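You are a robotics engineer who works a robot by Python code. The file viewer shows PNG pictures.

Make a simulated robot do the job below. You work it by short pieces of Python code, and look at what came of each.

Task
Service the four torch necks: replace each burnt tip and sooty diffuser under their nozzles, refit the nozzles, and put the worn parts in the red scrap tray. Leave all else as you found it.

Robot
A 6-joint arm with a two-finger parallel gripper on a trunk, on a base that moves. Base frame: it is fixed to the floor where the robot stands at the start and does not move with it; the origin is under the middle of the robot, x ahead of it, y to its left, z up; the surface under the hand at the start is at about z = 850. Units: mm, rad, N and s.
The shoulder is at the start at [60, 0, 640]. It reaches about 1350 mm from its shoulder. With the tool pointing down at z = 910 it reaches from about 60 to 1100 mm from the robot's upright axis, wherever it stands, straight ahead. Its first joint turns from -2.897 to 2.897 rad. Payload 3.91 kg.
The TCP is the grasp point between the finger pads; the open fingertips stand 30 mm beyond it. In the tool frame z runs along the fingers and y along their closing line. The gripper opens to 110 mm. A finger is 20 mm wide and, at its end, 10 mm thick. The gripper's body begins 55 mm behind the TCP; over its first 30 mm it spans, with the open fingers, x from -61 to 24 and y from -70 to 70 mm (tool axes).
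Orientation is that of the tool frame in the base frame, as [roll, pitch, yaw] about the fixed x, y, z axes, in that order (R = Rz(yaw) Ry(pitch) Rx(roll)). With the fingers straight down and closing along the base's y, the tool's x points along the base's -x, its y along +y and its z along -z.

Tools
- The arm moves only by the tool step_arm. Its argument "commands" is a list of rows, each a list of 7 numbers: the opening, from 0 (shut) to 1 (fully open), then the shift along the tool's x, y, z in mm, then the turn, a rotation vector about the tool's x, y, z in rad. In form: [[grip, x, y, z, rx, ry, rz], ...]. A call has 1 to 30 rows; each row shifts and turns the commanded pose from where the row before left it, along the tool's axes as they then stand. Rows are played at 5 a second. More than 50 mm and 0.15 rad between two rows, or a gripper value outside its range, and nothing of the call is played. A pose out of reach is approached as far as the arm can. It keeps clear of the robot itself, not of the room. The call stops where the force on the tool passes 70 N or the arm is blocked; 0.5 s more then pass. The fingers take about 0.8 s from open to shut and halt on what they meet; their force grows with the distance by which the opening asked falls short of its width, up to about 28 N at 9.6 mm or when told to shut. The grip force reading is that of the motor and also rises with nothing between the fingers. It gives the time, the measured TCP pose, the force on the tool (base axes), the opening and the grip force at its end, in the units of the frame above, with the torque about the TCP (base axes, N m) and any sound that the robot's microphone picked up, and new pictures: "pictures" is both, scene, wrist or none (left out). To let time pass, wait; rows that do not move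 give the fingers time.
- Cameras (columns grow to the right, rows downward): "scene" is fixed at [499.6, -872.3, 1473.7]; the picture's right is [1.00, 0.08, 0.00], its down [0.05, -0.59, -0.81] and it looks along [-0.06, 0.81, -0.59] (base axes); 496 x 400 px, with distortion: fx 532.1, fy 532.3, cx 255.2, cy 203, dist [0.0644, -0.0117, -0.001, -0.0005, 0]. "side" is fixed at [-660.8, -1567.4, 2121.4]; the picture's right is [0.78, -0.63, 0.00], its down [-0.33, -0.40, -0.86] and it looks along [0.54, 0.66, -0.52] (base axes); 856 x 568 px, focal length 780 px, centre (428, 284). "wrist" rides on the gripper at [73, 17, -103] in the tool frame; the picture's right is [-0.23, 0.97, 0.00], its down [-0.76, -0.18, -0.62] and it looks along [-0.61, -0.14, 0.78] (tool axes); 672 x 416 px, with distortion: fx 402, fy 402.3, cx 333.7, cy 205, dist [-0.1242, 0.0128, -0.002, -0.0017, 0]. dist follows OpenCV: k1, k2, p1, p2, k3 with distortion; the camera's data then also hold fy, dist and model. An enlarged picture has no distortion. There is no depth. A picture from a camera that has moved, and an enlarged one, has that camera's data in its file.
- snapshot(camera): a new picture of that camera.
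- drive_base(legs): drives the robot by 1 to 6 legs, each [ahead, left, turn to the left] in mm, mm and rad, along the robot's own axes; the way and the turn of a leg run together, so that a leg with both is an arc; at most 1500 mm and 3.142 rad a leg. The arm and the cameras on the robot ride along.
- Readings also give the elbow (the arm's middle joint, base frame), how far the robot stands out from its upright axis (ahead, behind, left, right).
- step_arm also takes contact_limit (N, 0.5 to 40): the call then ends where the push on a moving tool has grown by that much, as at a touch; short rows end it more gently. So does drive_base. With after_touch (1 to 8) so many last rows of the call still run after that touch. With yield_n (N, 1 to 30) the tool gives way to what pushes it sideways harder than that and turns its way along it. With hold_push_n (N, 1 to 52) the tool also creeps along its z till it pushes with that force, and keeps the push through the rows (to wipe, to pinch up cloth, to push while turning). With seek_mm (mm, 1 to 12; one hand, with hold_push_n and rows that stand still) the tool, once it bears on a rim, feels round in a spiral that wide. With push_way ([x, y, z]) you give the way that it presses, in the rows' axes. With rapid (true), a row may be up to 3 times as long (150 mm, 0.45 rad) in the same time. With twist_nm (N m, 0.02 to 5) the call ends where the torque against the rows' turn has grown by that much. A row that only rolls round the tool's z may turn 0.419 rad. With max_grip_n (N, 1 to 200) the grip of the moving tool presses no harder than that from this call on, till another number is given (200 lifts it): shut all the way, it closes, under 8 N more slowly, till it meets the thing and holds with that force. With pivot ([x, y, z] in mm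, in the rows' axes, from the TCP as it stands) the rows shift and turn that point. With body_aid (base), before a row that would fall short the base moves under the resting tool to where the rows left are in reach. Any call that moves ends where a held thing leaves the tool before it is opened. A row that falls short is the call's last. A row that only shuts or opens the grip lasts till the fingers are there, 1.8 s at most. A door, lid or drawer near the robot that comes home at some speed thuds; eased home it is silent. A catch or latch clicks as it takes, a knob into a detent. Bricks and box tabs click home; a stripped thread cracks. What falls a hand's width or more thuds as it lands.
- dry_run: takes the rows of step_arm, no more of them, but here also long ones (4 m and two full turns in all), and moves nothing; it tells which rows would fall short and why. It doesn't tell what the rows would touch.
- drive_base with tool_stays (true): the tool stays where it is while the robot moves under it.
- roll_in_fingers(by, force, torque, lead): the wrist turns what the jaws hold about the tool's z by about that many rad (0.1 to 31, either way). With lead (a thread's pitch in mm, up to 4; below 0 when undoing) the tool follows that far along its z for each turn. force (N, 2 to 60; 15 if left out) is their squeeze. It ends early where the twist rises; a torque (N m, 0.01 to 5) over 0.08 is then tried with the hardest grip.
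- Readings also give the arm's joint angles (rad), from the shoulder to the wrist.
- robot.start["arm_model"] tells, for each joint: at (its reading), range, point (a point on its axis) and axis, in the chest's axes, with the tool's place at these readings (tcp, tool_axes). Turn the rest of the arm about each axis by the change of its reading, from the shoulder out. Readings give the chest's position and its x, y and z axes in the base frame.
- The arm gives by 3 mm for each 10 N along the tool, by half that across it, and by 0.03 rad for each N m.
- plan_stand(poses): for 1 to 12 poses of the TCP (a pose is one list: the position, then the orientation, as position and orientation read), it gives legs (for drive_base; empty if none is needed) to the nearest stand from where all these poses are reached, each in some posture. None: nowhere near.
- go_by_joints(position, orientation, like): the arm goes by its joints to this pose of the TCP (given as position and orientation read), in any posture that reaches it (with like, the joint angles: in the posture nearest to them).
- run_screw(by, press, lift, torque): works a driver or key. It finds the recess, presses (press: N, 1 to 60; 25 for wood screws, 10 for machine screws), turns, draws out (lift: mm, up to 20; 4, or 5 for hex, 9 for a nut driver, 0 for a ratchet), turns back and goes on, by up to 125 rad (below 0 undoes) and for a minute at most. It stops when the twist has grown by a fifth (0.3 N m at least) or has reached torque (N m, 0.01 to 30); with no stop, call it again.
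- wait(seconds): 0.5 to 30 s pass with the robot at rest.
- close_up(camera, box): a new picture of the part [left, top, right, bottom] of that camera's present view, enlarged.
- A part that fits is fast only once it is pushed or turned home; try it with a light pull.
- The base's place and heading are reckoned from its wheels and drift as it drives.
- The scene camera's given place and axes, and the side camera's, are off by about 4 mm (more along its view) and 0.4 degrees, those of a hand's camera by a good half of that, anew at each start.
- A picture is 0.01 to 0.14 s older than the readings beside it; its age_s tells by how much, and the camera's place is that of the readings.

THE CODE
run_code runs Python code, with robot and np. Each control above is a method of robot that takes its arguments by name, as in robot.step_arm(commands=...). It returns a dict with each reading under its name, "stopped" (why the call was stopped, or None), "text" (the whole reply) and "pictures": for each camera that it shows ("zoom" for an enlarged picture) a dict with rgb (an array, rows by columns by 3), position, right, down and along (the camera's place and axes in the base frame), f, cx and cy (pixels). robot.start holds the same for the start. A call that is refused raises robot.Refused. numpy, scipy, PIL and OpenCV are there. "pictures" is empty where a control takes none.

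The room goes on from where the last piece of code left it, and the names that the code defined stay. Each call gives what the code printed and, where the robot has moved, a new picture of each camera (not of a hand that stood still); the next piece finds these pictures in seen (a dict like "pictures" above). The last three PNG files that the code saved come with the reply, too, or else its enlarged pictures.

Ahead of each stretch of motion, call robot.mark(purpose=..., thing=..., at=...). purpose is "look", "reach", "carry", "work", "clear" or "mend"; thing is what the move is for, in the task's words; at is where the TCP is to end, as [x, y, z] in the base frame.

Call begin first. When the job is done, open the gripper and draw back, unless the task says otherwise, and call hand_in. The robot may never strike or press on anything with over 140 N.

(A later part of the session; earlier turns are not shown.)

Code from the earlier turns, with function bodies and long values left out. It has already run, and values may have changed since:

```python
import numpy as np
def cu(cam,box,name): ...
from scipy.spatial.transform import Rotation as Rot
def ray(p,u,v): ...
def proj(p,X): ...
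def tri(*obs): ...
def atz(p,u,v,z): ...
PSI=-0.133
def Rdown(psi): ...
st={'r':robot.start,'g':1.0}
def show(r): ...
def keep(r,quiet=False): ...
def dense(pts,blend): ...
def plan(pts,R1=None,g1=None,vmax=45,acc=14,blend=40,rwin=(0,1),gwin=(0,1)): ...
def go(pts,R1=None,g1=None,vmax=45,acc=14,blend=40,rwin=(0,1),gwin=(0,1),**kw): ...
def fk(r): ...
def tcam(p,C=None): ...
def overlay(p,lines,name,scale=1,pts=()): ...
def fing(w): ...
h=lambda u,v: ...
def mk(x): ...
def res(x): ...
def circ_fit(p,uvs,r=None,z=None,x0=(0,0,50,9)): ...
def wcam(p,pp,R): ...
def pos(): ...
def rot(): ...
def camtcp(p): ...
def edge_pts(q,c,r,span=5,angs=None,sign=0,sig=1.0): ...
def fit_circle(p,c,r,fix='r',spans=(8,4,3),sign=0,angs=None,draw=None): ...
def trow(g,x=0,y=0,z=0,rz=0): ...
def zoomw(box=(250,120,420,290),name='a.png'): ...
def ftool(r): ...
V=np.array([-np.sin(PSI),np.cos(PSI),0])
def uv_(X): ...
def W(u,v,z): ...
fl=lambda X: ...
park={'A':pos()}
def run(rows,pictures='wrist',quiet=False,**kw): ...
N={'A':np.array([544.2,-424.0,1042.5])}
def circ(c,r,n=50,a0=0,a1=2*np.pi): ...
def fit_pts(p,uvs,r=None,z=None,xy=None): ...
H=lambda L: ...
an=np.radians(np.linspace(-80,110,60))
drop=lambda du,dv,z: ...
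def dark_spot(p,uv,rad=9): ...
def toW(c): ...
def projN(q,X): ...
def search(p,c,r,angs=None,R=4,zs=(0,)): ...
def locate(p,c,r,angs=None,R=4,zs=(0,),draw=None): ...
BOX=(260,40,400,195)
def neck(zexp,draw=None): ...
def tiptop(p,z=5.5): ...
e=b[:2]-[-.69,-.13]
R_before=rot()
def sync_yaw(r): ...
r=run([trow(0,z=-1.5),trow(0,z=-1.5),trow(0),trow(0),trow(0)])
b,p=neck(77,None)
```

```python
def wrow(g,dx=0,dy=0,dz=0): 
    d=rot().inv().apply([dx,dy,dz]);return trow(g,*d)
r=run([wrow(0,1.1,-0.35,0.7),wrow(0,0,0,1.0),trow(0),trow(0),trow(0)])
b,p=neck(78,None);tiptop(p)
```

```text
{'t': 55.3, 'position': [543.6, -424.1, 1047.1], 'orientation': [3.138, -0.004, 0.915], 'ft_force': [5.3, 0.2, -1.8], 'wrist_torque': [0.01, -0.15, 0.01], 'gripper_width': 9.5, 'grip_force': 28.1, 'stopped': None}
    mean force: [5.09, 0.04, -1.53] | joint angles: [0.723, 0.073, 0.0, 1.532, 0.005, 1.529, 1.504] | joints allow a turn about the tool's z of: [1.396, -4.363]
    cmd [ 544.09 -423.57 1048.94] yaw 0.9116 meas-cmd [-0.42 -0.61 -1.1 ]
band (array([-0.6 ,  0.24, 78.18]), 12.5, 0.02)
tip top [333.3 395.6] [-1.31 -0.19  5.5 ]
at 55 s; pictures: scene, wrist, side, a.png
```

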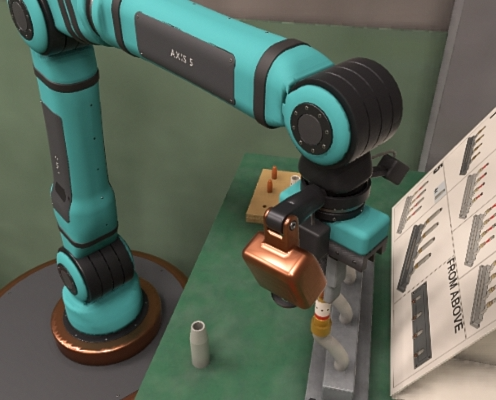

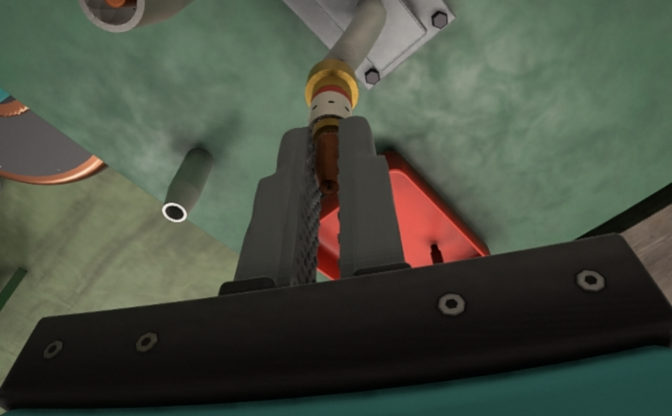

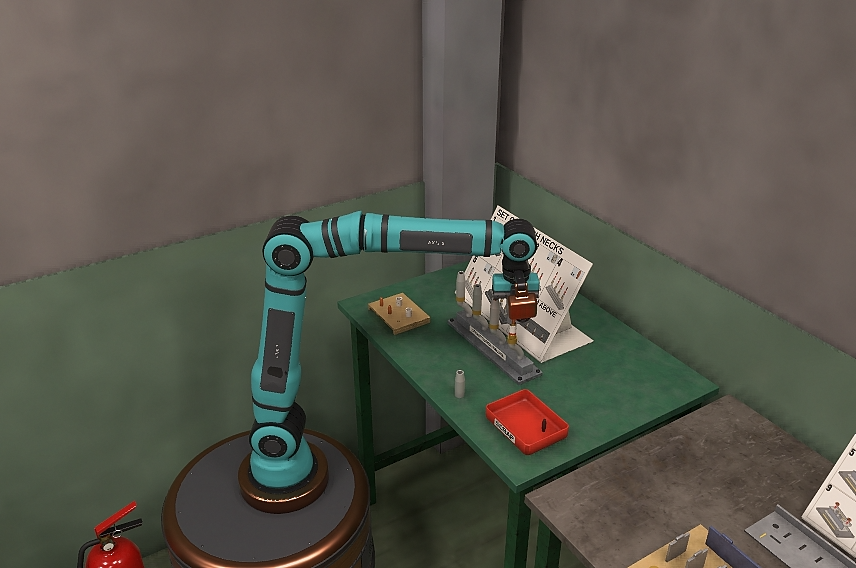

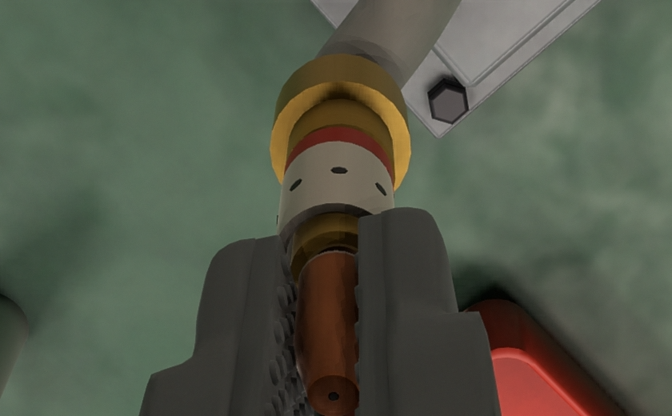

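```python
r=run([wrow(0,0.7,0,-2)]+[trow(0,z=2)]*6,contact_limit=26)
print(r['text'])
b,p=neck(76,None);tiptop(p)
K1=cu('side',[545,255,600,315],'b.png')
```

```text
{'t': 56.9, 'position': [543.7, -423.1, 1044.0], 'orientation': [3.137, 0.0, 0.915], 'ft_force': [-0.3, -0.3, 22.0], 'wrist_torque': [0.02, 0.05, -0.01], 'gripper_width': 9.6, 'grip_force': 28.2, 'stopped': None}
    joint angles: [0.719, 0.077, 0.0, 1.536, 0.0, 1.524, 1.508] | joints allow a turn about the tool's z of: [1.396, -4.363]
    cmd [ 544.79 -423.57 1034.94] yaw 0.9116 meas-cmd [-0.65 -0.26  9.55]
t: 56.9
position: [543.7, -423.1, 1044.0]
orientation: [3.137, 0.0, 0.915]
ft_force: [-0.3, -0.3, 22.0]
wrist_torque: [0.02, 0.05, -0.01]
gripper_width: 9.6
grip_force: 28.2
joint angles: [0.719, 0.077, 0.0, 1.536, 0.0, 1.524, 1.508]
elbow: [128.7, -60.7, 1228.3]
joints allow a turn about the tool's z of: [1.396, -4.363]
robot x, y, heading: [1.1, -0.4, -0.002]
stands out: [628.0, 305.0, 305.0, 537.0]
chest position: [61.2, -0.5, 639.1]
chest axes: [[1.0, -0.0002, -0.0016], [0.0002, 1.0, 0.0009], [0.0016, -0.0009, 1.0]]
band (array([-0.47,  0.08, 75.5 ]), 12.5, 0.027)
tip top [332.5 397.7] [-1.62 -0.35  5.5 ]
{'position': array([ -660.8, -1567.4,  2121.4]), 'right': array([ 0.78, -0.63,  0.  ]), 'down': array([-0.33, -0.4 , -0.86]), 'along': array([ 0.54,  0.66, -0.52]), 'f': 7386.7, 'cx': -939.9, 'cy': 274.5, 'age_s': 0.03} (568, 856, 3)
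at 57 s; pictures: scene, wrist, side, a.png, b.png
```

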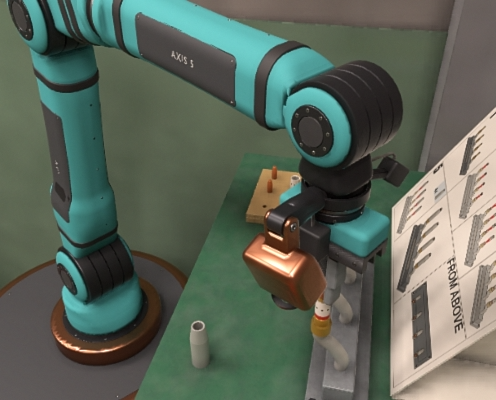

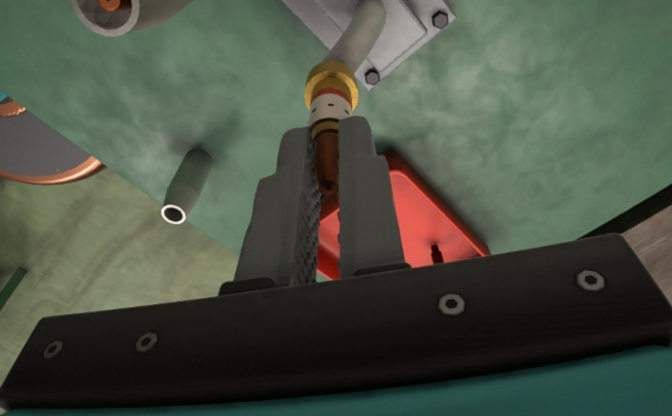

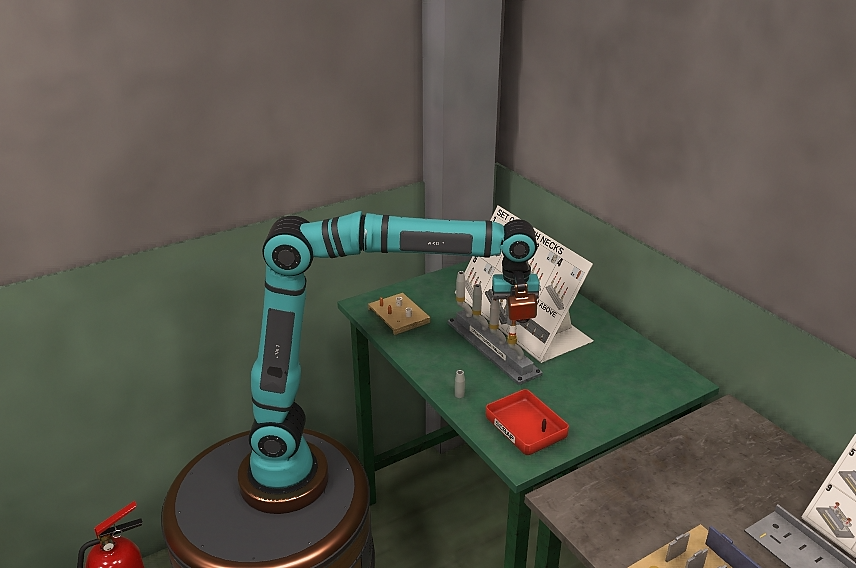

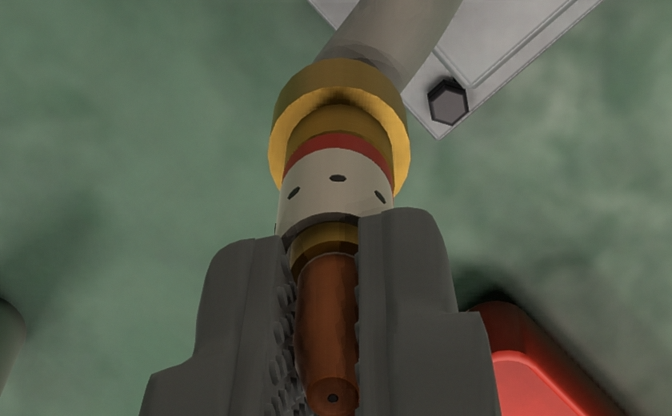

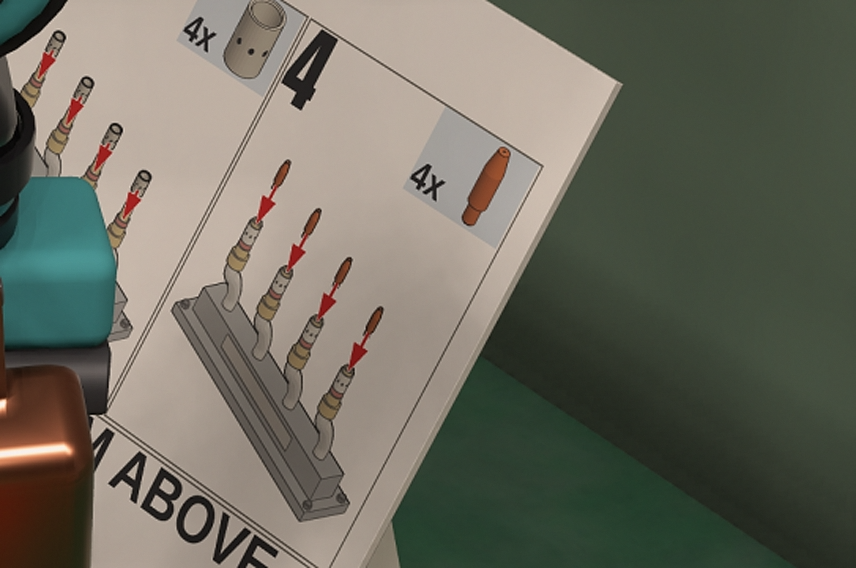

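```python
N['A']=np.array([543.9,-424.2,1042.4])
for i,k in enumerate('BCD'): N[k]=N['A']+80*(i+1)*V
RD=Rdown(PSI+0.003)
robot.mark(purpose='clear',thing='new tip in the first torch neck',at=fl([*N['A'][:2],1085]))
r=run([wrow(0,-0.4,-.2,5),wrow(0.06,-0.3,-.2,4),trow(.2),trow(.24)],quiet=True)
robot.mark(purpose='reach',thing='nozzle of the second torch neck',at=fl([*N['B'][:2],1020]))
p=pos();n=N['B']
r=go([[p[0],p[1],1105],[n[0],n[1],1105],[n[0],n[1],1020]],RD,42/110,blend=[30,30],rwin=(0.08,0.8),gwin=(0.05,0.5),vmax=30,acc=10)
def mouth(zexp=-22.5,draw=None,R=3):
    p=zoomw((250,120,420,290),'a.png');b=locate(p,[-.7,0,zexp],9,None,R=R,zs=(-2,-1,0,1,2),draw=draw);print('mouth',b);return b[0]
m=mouth(draw='b.png')
```

```text
{'t': 64.4, 'position': [554.2, -344.7, 1023.3], 'orientation': [3.136, -0.002, 3.009], 'ft_force': [-0.5, -0.9, 0.0], 'wrist_torque': [0.01, 0.01, -0.02], 'gripper_width': 41.2, 'grip_force': 0.0, 'stopped': None}
    joint angles: [0.613, 0.007, 0.0, 1.651, 0.005, 1.484, -0.482] | joints allow a turn about the tool's z of: [3.491, -2.443]
    cmd [ 554.51 -344.91 1023.95] yaw 3.0116 meas-cmd [ 0.29 -0.46 -0.16]
{'t': 65.4, 'position': [553.6, -345.1, 1019.7], 'orientation': [3.136, 0.0, 3.009], 'ft_force': [0.3, -0.3, 0.6], 'wrist_torque': [0.01, -0.02, 0.0], 'gripper_width': 41.2, 'grip_force': 0.2, 'stopped': None}
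    joint angles: [0.613, 0.007, 0.0, 1.658, 0.005, 1.477, -0.482] | joints allow a turn about the tool's z of: [3.491, -2.443]
    cmd [ 554.51 -344.91 1020.  ] yaw 3.0116 meas-cmd [-0.14 -0.28  0.  ]
mouth (array([ -0.24,   0.41, -23.21]), 9.0, 0.025)
at 65 s; pictures: scene, wrist, side, a.png, b.png
```

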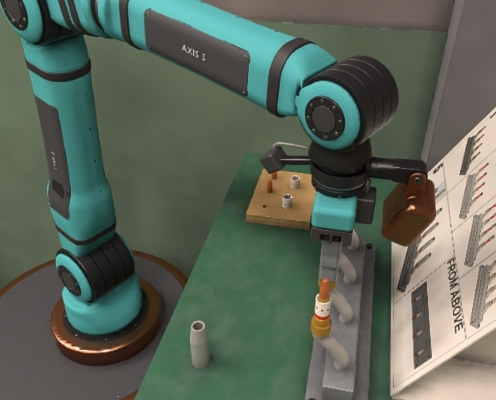

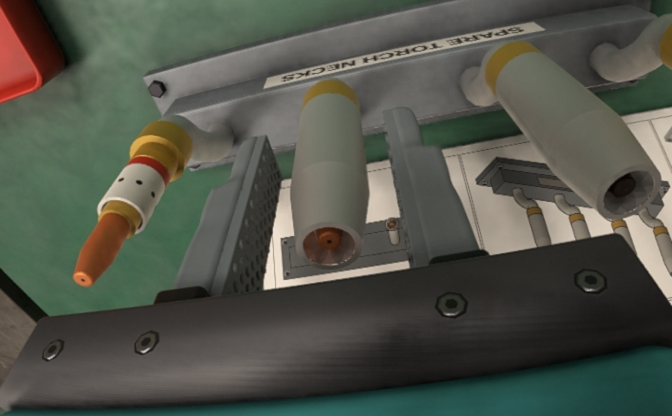

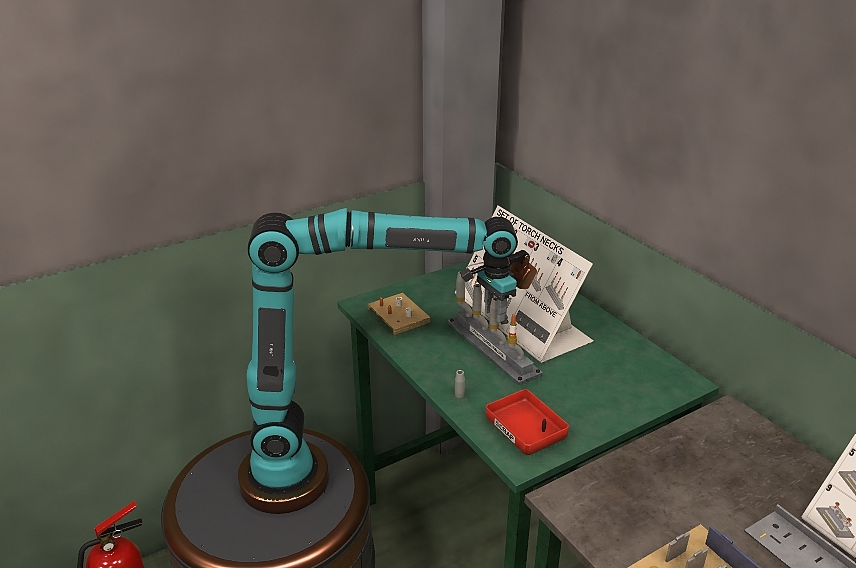

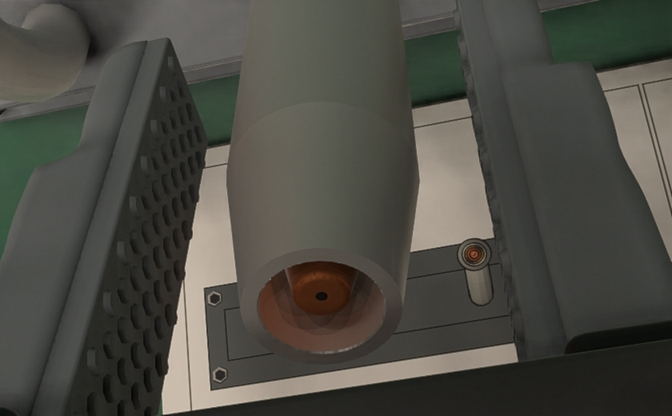

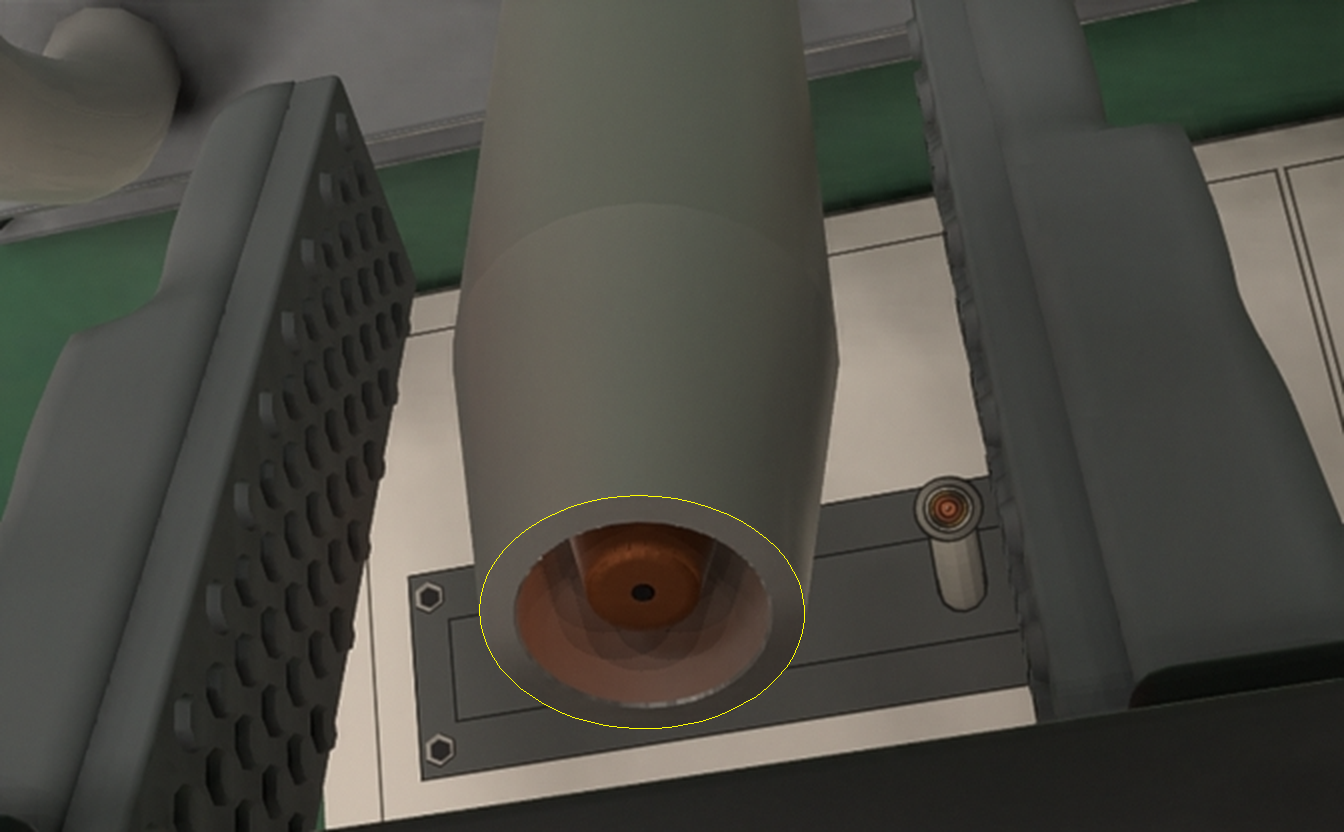

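```python
r=run([trow(.26,0.3,0.5),trow(0),trow(0),trow(0)])
mB=mouth()
seatB=pos()
robot.mark(purpose='work',thing='nozzle of the second torch neck',at=fl(pos()+[0,0,48]))
r=run([trow(0,z=-2),trow(0,z=-3),trow(0,z=-4)]+[trow(0,z=-4.9)]*8,contact_limit=24)
mouth()
S6=cu('side',[465,280,535,350],'b.png');C7=cu('scene',[300,235,370,335],'c.png')
```

```text
{'t': 66.8, 'position': [553.6, -344.8, 1019.2], 'orientation': [-3.141, 0.001, 3.012], 'ft_force': [0.7, 2.3, 1.6], 'wrist_torque': [-0.03, -0.02, 0.0], 'gripper_width': 24.6, 'grip_force': 28.1, 'stopped': None}
    mean force: [0.4, 1.15, 1.22] | joint angles: [0.611, 0.007, 0.0, 1.66, 0.0, 1.471, -0.48] | joints allow a turn about the tool's z of: [3.491, -2.443]
    cmd [ 554.28 -344.37 1020.  ] yaw 3.0116 meas-cmd [ 0.34 -0.38 -0.47]
mouth (array([ -0.39,  -0.21, -23.59]), 9.0, 0.025)
{'t': 69.6, 'position': [553.2, -343.3, 1067.5], 'orientation': [-3.139, 0.001, 3.012], 'ft_force': [0.1, -1.1, -0.6], 'wrist_torque': [-0.01, 0.0, 0.0], 'gripper_width': 24.6, 'grip_force': 28.1, 'stopped': None}
    joint angles: [0.609, 0.007, 0.0, 1.571, 0.0, 1.56, -0.478] | joints allow a turn about the tool's z of: [3.491, -2.443] | heard: pop
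    cmd [ 554.28 -344.37 1068.2 ] yaw 3.0116 meas-cmd [-1.46  0.66 -0.57]
mouth (array([ -0.46,  -0.23, -23.49]), 9.0, 0.008)
{'position': array([ -660.8, -1567.4,  2121.4]), 'right': array([ 0.78, -0.63,  0.  ]), 'down': array([-0.33, -0.4 , -0.86]), 'along': array([ 0.54,  0.66, -0.52]), 'f': 6331.4, 'cx': -156.2, 'cy': 32.5, 'age_s': 0.048} (568, 856, 3)
{'position': array([ 499.6, -872.3, 1473.7]), 'right': array([1.  , 0.08, 0.  ]), 'down': array([ 0.05, -0.59, -0.81]), 'along': array([-0.06,  0.81, -0.59]), 'f': 2106.9, 'cx': -67.3, 'cy': -126.5, 'age_s': 0.023} (394, 496, 3)
at 70 s; pictures: scene, wrist, side, a.png, b.png, c.png
```

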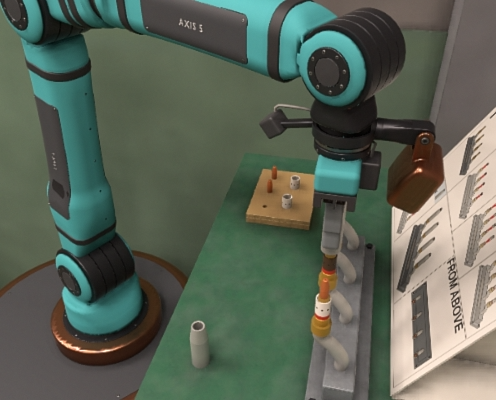

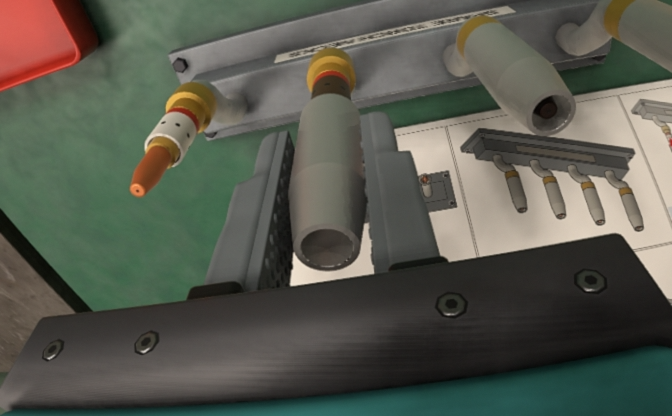

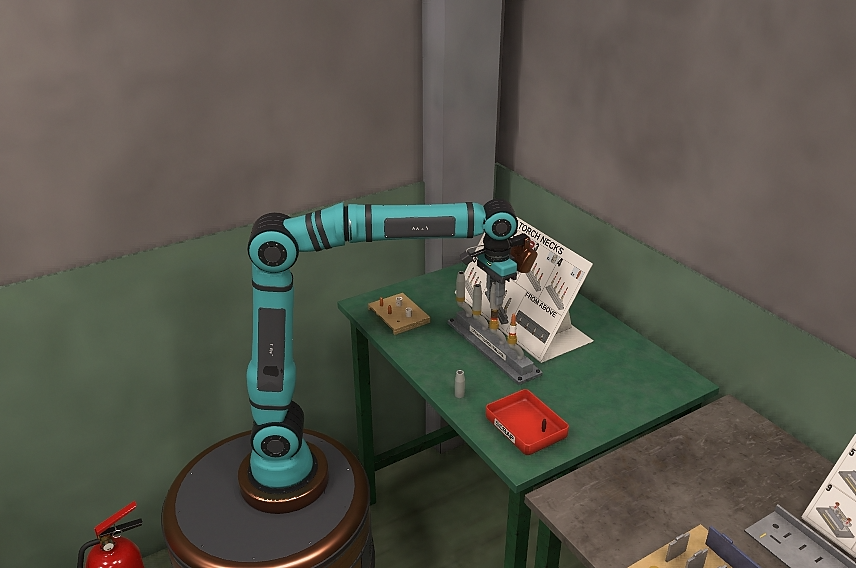

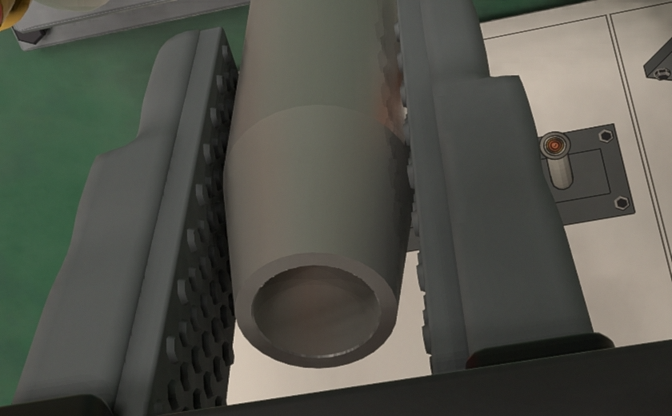

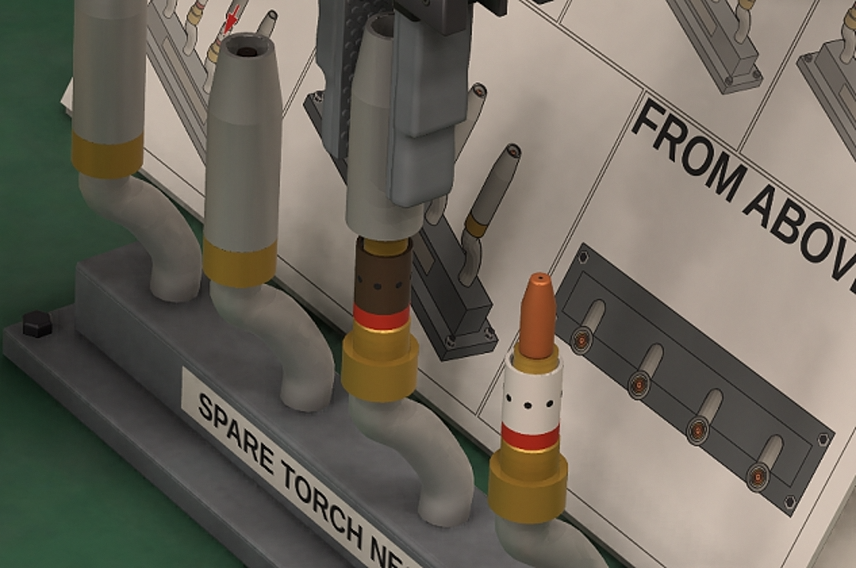

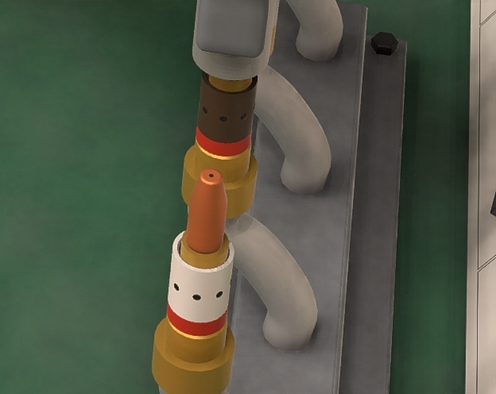

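```python
def park_nozzle(k,v,name):
    robot.mark(purpose='carry',thing=name,at=fl(W(-160,v,899.5)))
    p=pos()
    r=go([[p[0],p[1],1130],W(-160,v,1110),W(-160,v,906)],blend=[28,70],vmax=42,acc=12)
    if r['stopped']: return r
    r=run([trow(0,z=2.5)]*6,contact_limit=4)
    park[k]=pos()
    return r
def let_go_nozzle(name):
    robot.mark(purpose='clear',thing=name,at=fl(pos()+[0,0,70]))
    return run([trow(.30),trow(.37)],quiet=True)
r=park_nozzle('B',80,'nozzle of the second torch neck')
assert r['stopped'] and 897<park['B'][2]<902
let_go_nozzle('nozzle of the second torch neck')
p=pos();n=N['B']
robot.mark(purpose='reach',thing='sooty diffuser of the second torch neck',at=fl([*n[:2],1020]))
r=go([[p[0],p[1],1095],[*n[:2],1110],[*n[:2],1020]],g1=34/110,gwin=(0.3,0.7),blend=[70,30],vmax=42,acc=12)
def neck(zexp,draw=None,box=BOX):
    p=zoomw(box,'a.png');b=locate(p,[-.7,0,zexp],12.5,an,draw=draw);print('band',b);return b[0],p
b,p=neck(50.7,'b.png',box=(250,70,410,250))
S6=cu('side',[465,280,535,350],'c.png')
```

```text
{'t': 72.5, 'position': [394.6, -323.1, 904.6], 'orientation': [-3.139, -0.001, 3.012], 'ft_force': [0.4, 0.5, -1.4], 'wrist_torque': [-0.02, -0.02, 0.02], 'gripper_width': 24.6, 'grip_force': 28.1, 'stopped': None}
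    joint angles: [0.768, -0.201, 0.0, 2.075, -0.002, 1.265, -0.637] | joints allow a turn about the tool's z of: [3.665, -2.269]
    cmd [ 396.02 -323.19  906.  ] yaw 3.0116 meas-cmd [-1.16  0.6  -1.37]
{'t': 74.0, 'position': [393.9, -322.3, 898.4], 'orientation': [-3.139, 0.001, 3.012], 'ft_force': [0.5, -1.5, 1.1], 'wrist_torque': [-0.01, -0.02, 0.01], 'gripper_width': 24.6, 'grip_force': 28.3, 'stopped': "stopped in row 5: the force on the tool changed by as much as was asked; the commanded pose now lies on the row's line, as far along as the tool got"}
    joint angles: [0.768, -0.199, 0.0, 2.084, -0.002, 1.253, -0.637] | joints allow a turn about the tool's z of: [3.665, -2.269] | stopped in row 5: the force on the tool changed by as much as was asked; the commanded pose now lies on the row's line, as far along as the tool got
    cmd [ 396.02 -323.19  898.64] yaw 3.0116 meas-cmd [-1.27  0.37  0.  ]
{'t': 78.0, 'position': [553.2, -344.9, 1021.9], 'orientation': [-3.141, 0.001, 3.012], 'ft_force': [0.3, -0.3, 0.0], 'wrist_torque': [-0.05, -0.01, 0.01], 'gripper_width': 33.7, 'grip_force': 0.0, 'stopped': None}
    joint angles: [0.613, 0.003, 0.0, 1.658, 0.0, 1.475, -0.482] | joints allow a turn about the tool's z of: [3.491, -2.443]
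    cmd [ 554.51 -344.91 1020.  ] yaw 3.0116 meas-cmd [-1.16 -0.61  1.88]
band (array([-2.04,  0.41, 52.57]), 12.5, 0.033)
{'position': array([ -660.8, -1567.4,  2121.4]), 'right': array([ 0.78, -0.63,  0.  ]), 'down': array([-0.33, -0.4 , -0.86]), 'along': array([ 0.54,  0.66, -0.52]), 'f': 6331.4, 'cx': -156.2, 'cy': 32.5, 'age_s': 0.026} (568, 856, 3)
at 78 s; pictures: scene, wrist, side, a.png, b.png, c.png
```

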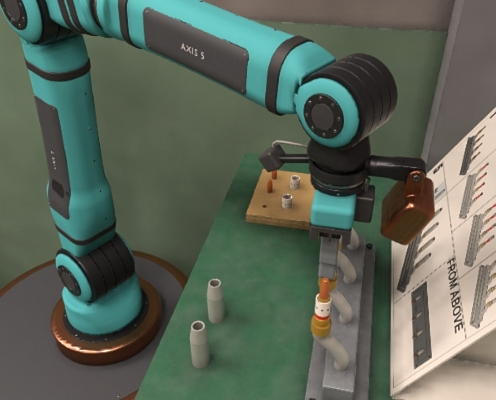

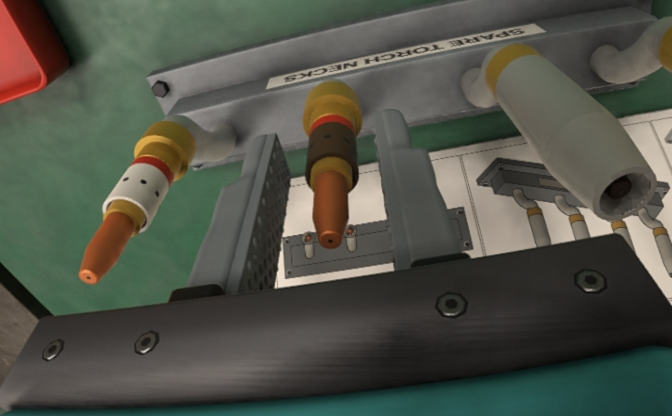

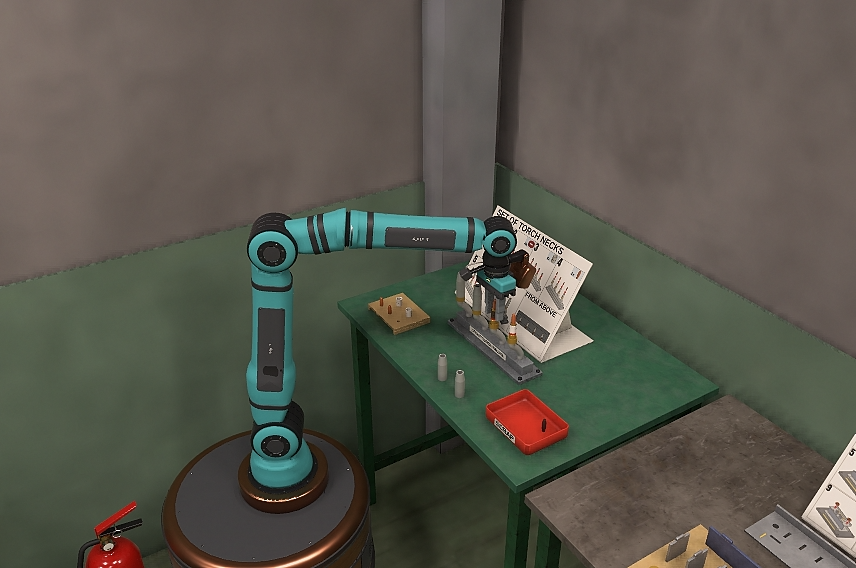

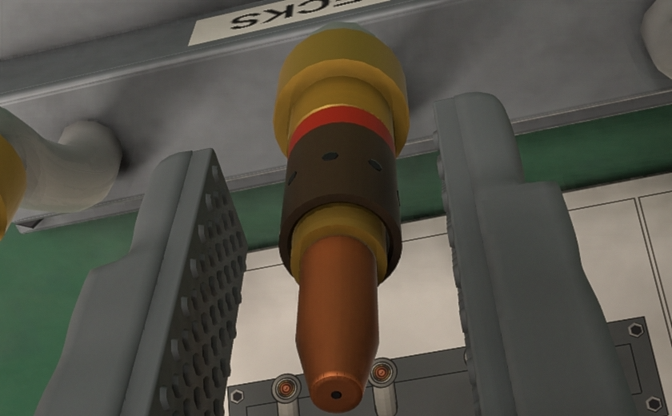

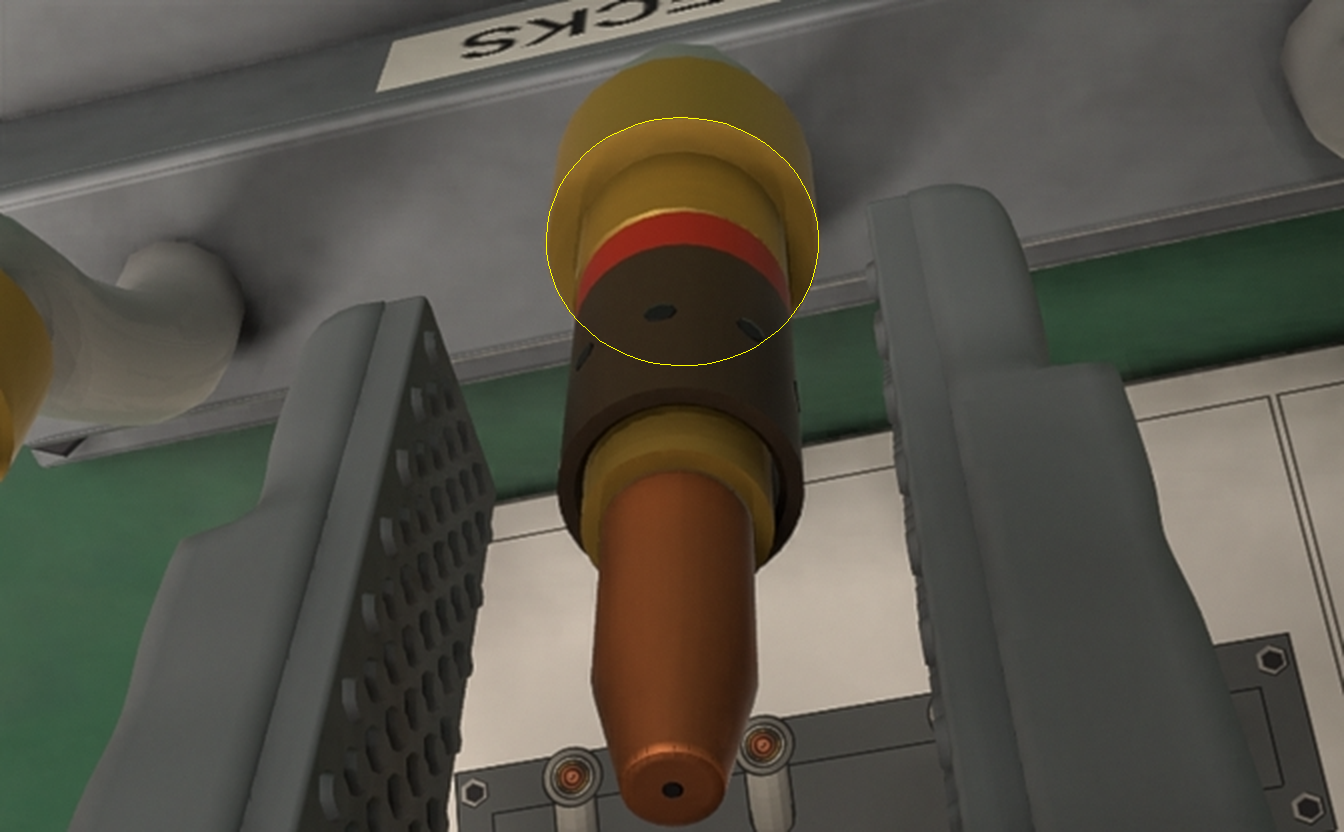

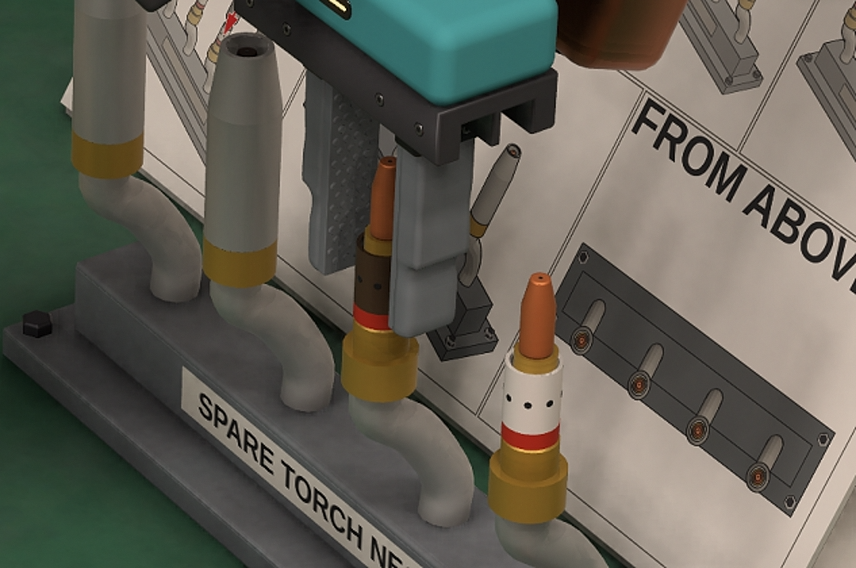

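```python
r=run([trow(.22,-1.1,0.45,0.5),trow(0),trow(0),trow(0)],max_grip_n=14)
b,p=neck(52,None,box=(250,70,410,250))
robot.mark(purpose='work',thing='sooty diffuser of the second torch neck',at=fl(pos()+[0,0,32]))
r=run([trow(0,z=-2),trow(0,z=-3)]+[trow(0,z=-4.5)]*6,contact_limit=8)
b,p=neck(84,None,box=(250,40,410,220))
S6=cu('side',[465,280,535,350],'c.png')
```

```text
{'t': 79.4, 'position': [554.4, -345.0, 1020.6], 'orientation': [3.139, -0.003, 3.011], 'ft_force': [0.3, 0.0, -0.6], 'wrist_torque': [-0.01, -0.04, 0.0], 'gripper_width': 17.3, 'grip_force': 13.4, 'stopped': None}
    mean force: [-0.02, 0.08, -0.16] | joint angles: [0.609, 0.007, 0.0, 1.656, 0.0, 1.48, -0.478] | joints allow a turn about the tool's z of: [3.491, -2.443]
    cmd [ 555.66 -344.6  1019.5 ] yaw 3.0116 meas-cmd [-0.65 -0.26  1.61]
band (array([-0.38, -0.39, 51.76]), 12.5, 0.033)
{'t': 81.5, 'position': [553.8, -344.4, 1052.0], 'orientation': [3.139, -0.003, 3.011], 'ft_force': [0.1, 0.6, 0.4], 'wrist_torque': [0.02, 0.03, -0.03], 'gripper_width': 17.4, 'grip_force': 13.1, 'stopped': None}
    joint angles: [0.609, 0.007, 0.0, 1.599, 0.0, 1.534, -0.478] | joints allow a turn about the tool's z of: [3.491, -2.443]
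    cmd [ 555.66 -344.6  1051.5 ] yaw 3.0116 meas-cmd [-1.85  0.08  0.7 ]
band (array([-0.53, -0.52, 82.45]), 12.5, 0.035)
{'position': array([ -660.8, -1567.4,  2121.4]), 'right': array([ 0.78, -0.63,  0.  ]), 'down': array([-0.33, -0.4 , -0.86]), 'along': array([ 0.54,  0.66, -0.52]), 'f': 6331.4, 'cx': -156.2, 'cy': 32.5, 'age_s': 0.033} (568, 856, 3)
at 82 s; pictures: scene, wrist, side, a.png, c.png
```

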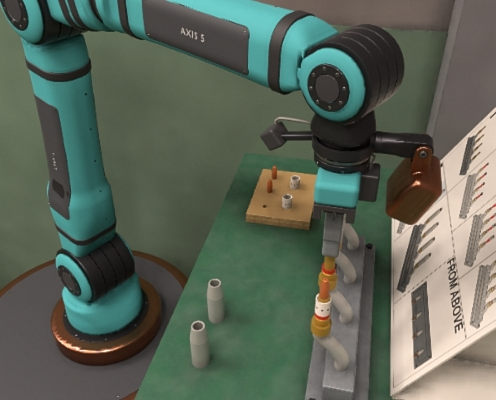

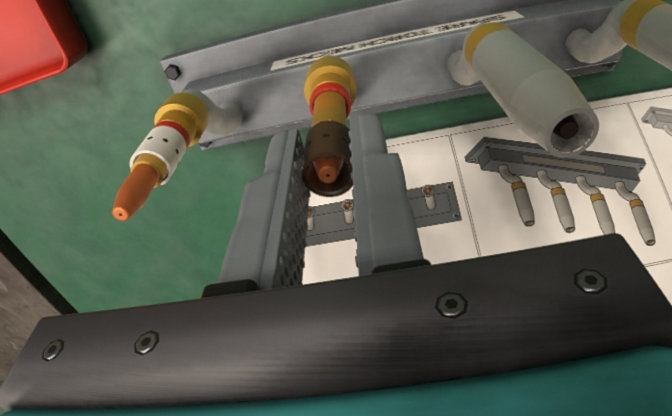

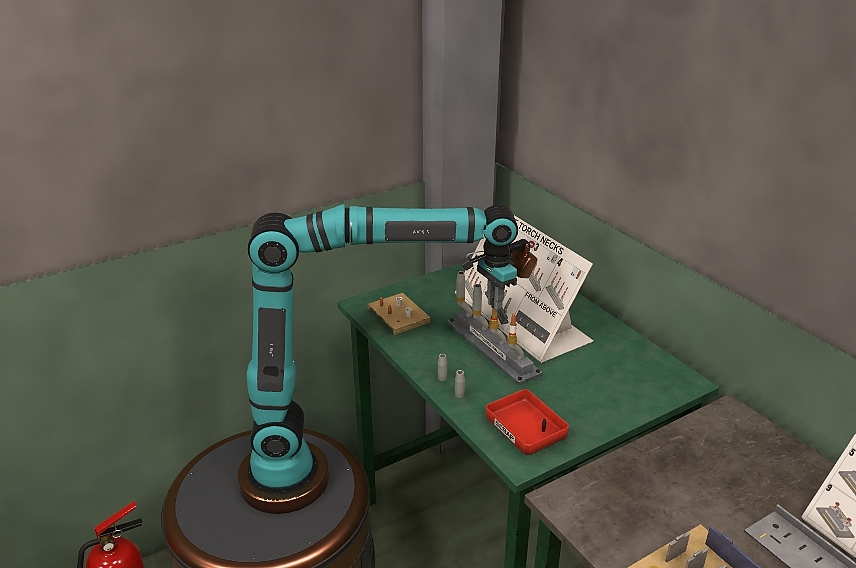

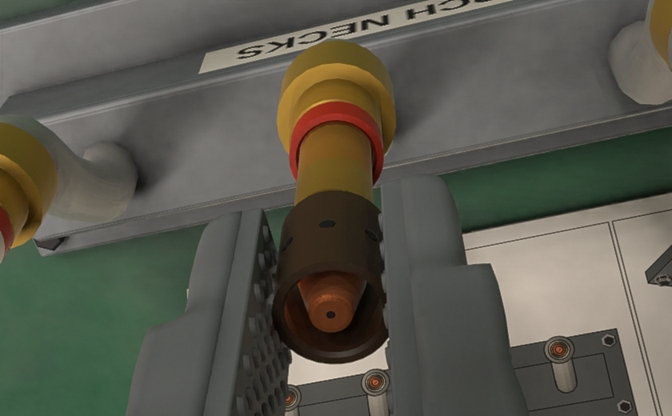

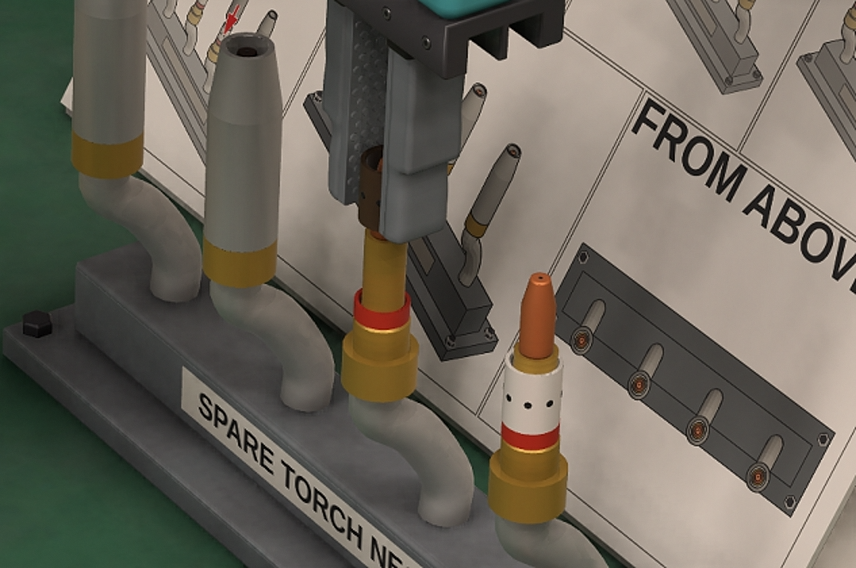

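```python
Wd=zoomw((260,100,400,220),None);print('held diffuser top',locate(Wd,[-.4,0,12.7],9.3,None,R=2,zs=(-1,0,1)))
def scrap(name,du,dv,zt,wopen,straight=62):
    tg=drop(du,dv,zt)
    robot.mark(purpose='carry',thing=name+' to the red scrap tray',at=fl(tg))
    p=pos();top=p[2]+straight
    r=go([[p[0],p[1],top],[tg[0],tg[1],top-15],tg+[0,0,6]],vmax=45,acc=12,blend=[28,130])
    if r['stopped']: return r
    r=run([trow(0,z=3)]*2,contact_limit=4)
    robot.mark(purpose='clear',thing=name+' in the scrap tray',at=fl(pos()+[0,0,60]))
    run([trow((wopen-5)/110),trow(wopen/110)],quiet=True)
    return r
r=scrap('sooty diffuser',-22,-25,888.5,30,straight=68)
D1=np.array([491.4,-54.2,890.5])
robot.mark(purpose='reach',thing='new diffuser on the board',at=fl(D1+[0,0,13]))
p=pos();t=D1
r=go([[p[0],p[1],1040],[t[0],t[1],1040],[t[0],t[1],938]],g1=34/110,blend=[100,55],vmax=48,acc=14)
Wd=zoomw((260,50,400,195),'a.png');d=locate(Wd,[-.7,0,48],9.3,None,R=5,zs=(-2,0,2),draw='b.png');print(d)
S8=cu('side',[480,385,575,455],'c.png')
```

```text
held diffuser top (array([-1.27, -0.33, 12.32]), 9.3, 0.021)
{'t': 85.1, 'position': [405.9, -625.1, 894.1], 'orientation': [3.139, -0.003, 3.011], 'ft_force': [-0.3, 0.2, -0.2], 'wrist_torque': [0.0, 0.0, 0.0], 'gripper_width': 17.4, 'grip_force': 13.3, 'stopped': None}
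    joint angles: [1.066, 0.215, 0.0, 1.635, -0.002, 1.29, -0.935] | joints allow a turn about the tool's z of: [3.84, -1.92]
    cmd [ 406.88 -622.86  894.5 ] yaw 3.0116 meas-cmd [-1.08 -2.01  0.04]
{'t': 86.0, 'position': [406.2, -622.7, 888.8], 'orientation': [3.139, -0.003, 3.011], 'ft_force': [-0.1, -0.3, 0.3], 'wrist_torque': [-0.04, -0.01, -0.01], 'gripper_width': 17.4, 'grip_force': 13.0, 'stopped': None}
    joint angles: [1.065, 0.216, 0.0, 1.646, -0.002, 1.279, -0.934] | joints allow a turn about the tool's z of: [3.84, -1.92]
    cmd [ 406.88 -622.86  888.5 ] yaw 3.0116 meas-cmd [-0.34  0.06  0.83]
{'t': 92.1, 'position': [490.4, -53.9, 939.3], 'orientation': [3.141, -0.002, 3.014], 'ft_force': [0.0, 0.0, -0.2], 'wrist_torque': [0.03, 0.0, -0.02], 'gripper_width': 34.2, 'grip_force': 0.0, 'stopped': None}
    joint angles: [0.126, -0.267, 0.0, 2.066, 0.0, 1.342, 0.005] | joints allow a turn about the tool's z of: [2.967, -2.967]
    cmd [491.4 -54.2 938. ] yaw 3.0116 meas-cmd [-0.99  0.08  0.86]
(array([-3.05, -0.5 , 48.89]), 9.3, 0.02)
{'position': array([ -660.8, -1567.4,  2121.4]), 'right': array([ 0.78, -0.63,  0.  ]), 'down': array([-0.33, -0.4 , -0.86]), 'along': array([ 0.54,  0.66, -0.52]), 'f': 6331.4, 'cx': -379.4, 'cy': -819.5, 'age_s': 0.023} (568, 856, 3)
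at 92 s; pictures: scene, wrist, side, a.png, b.png, c.png
```

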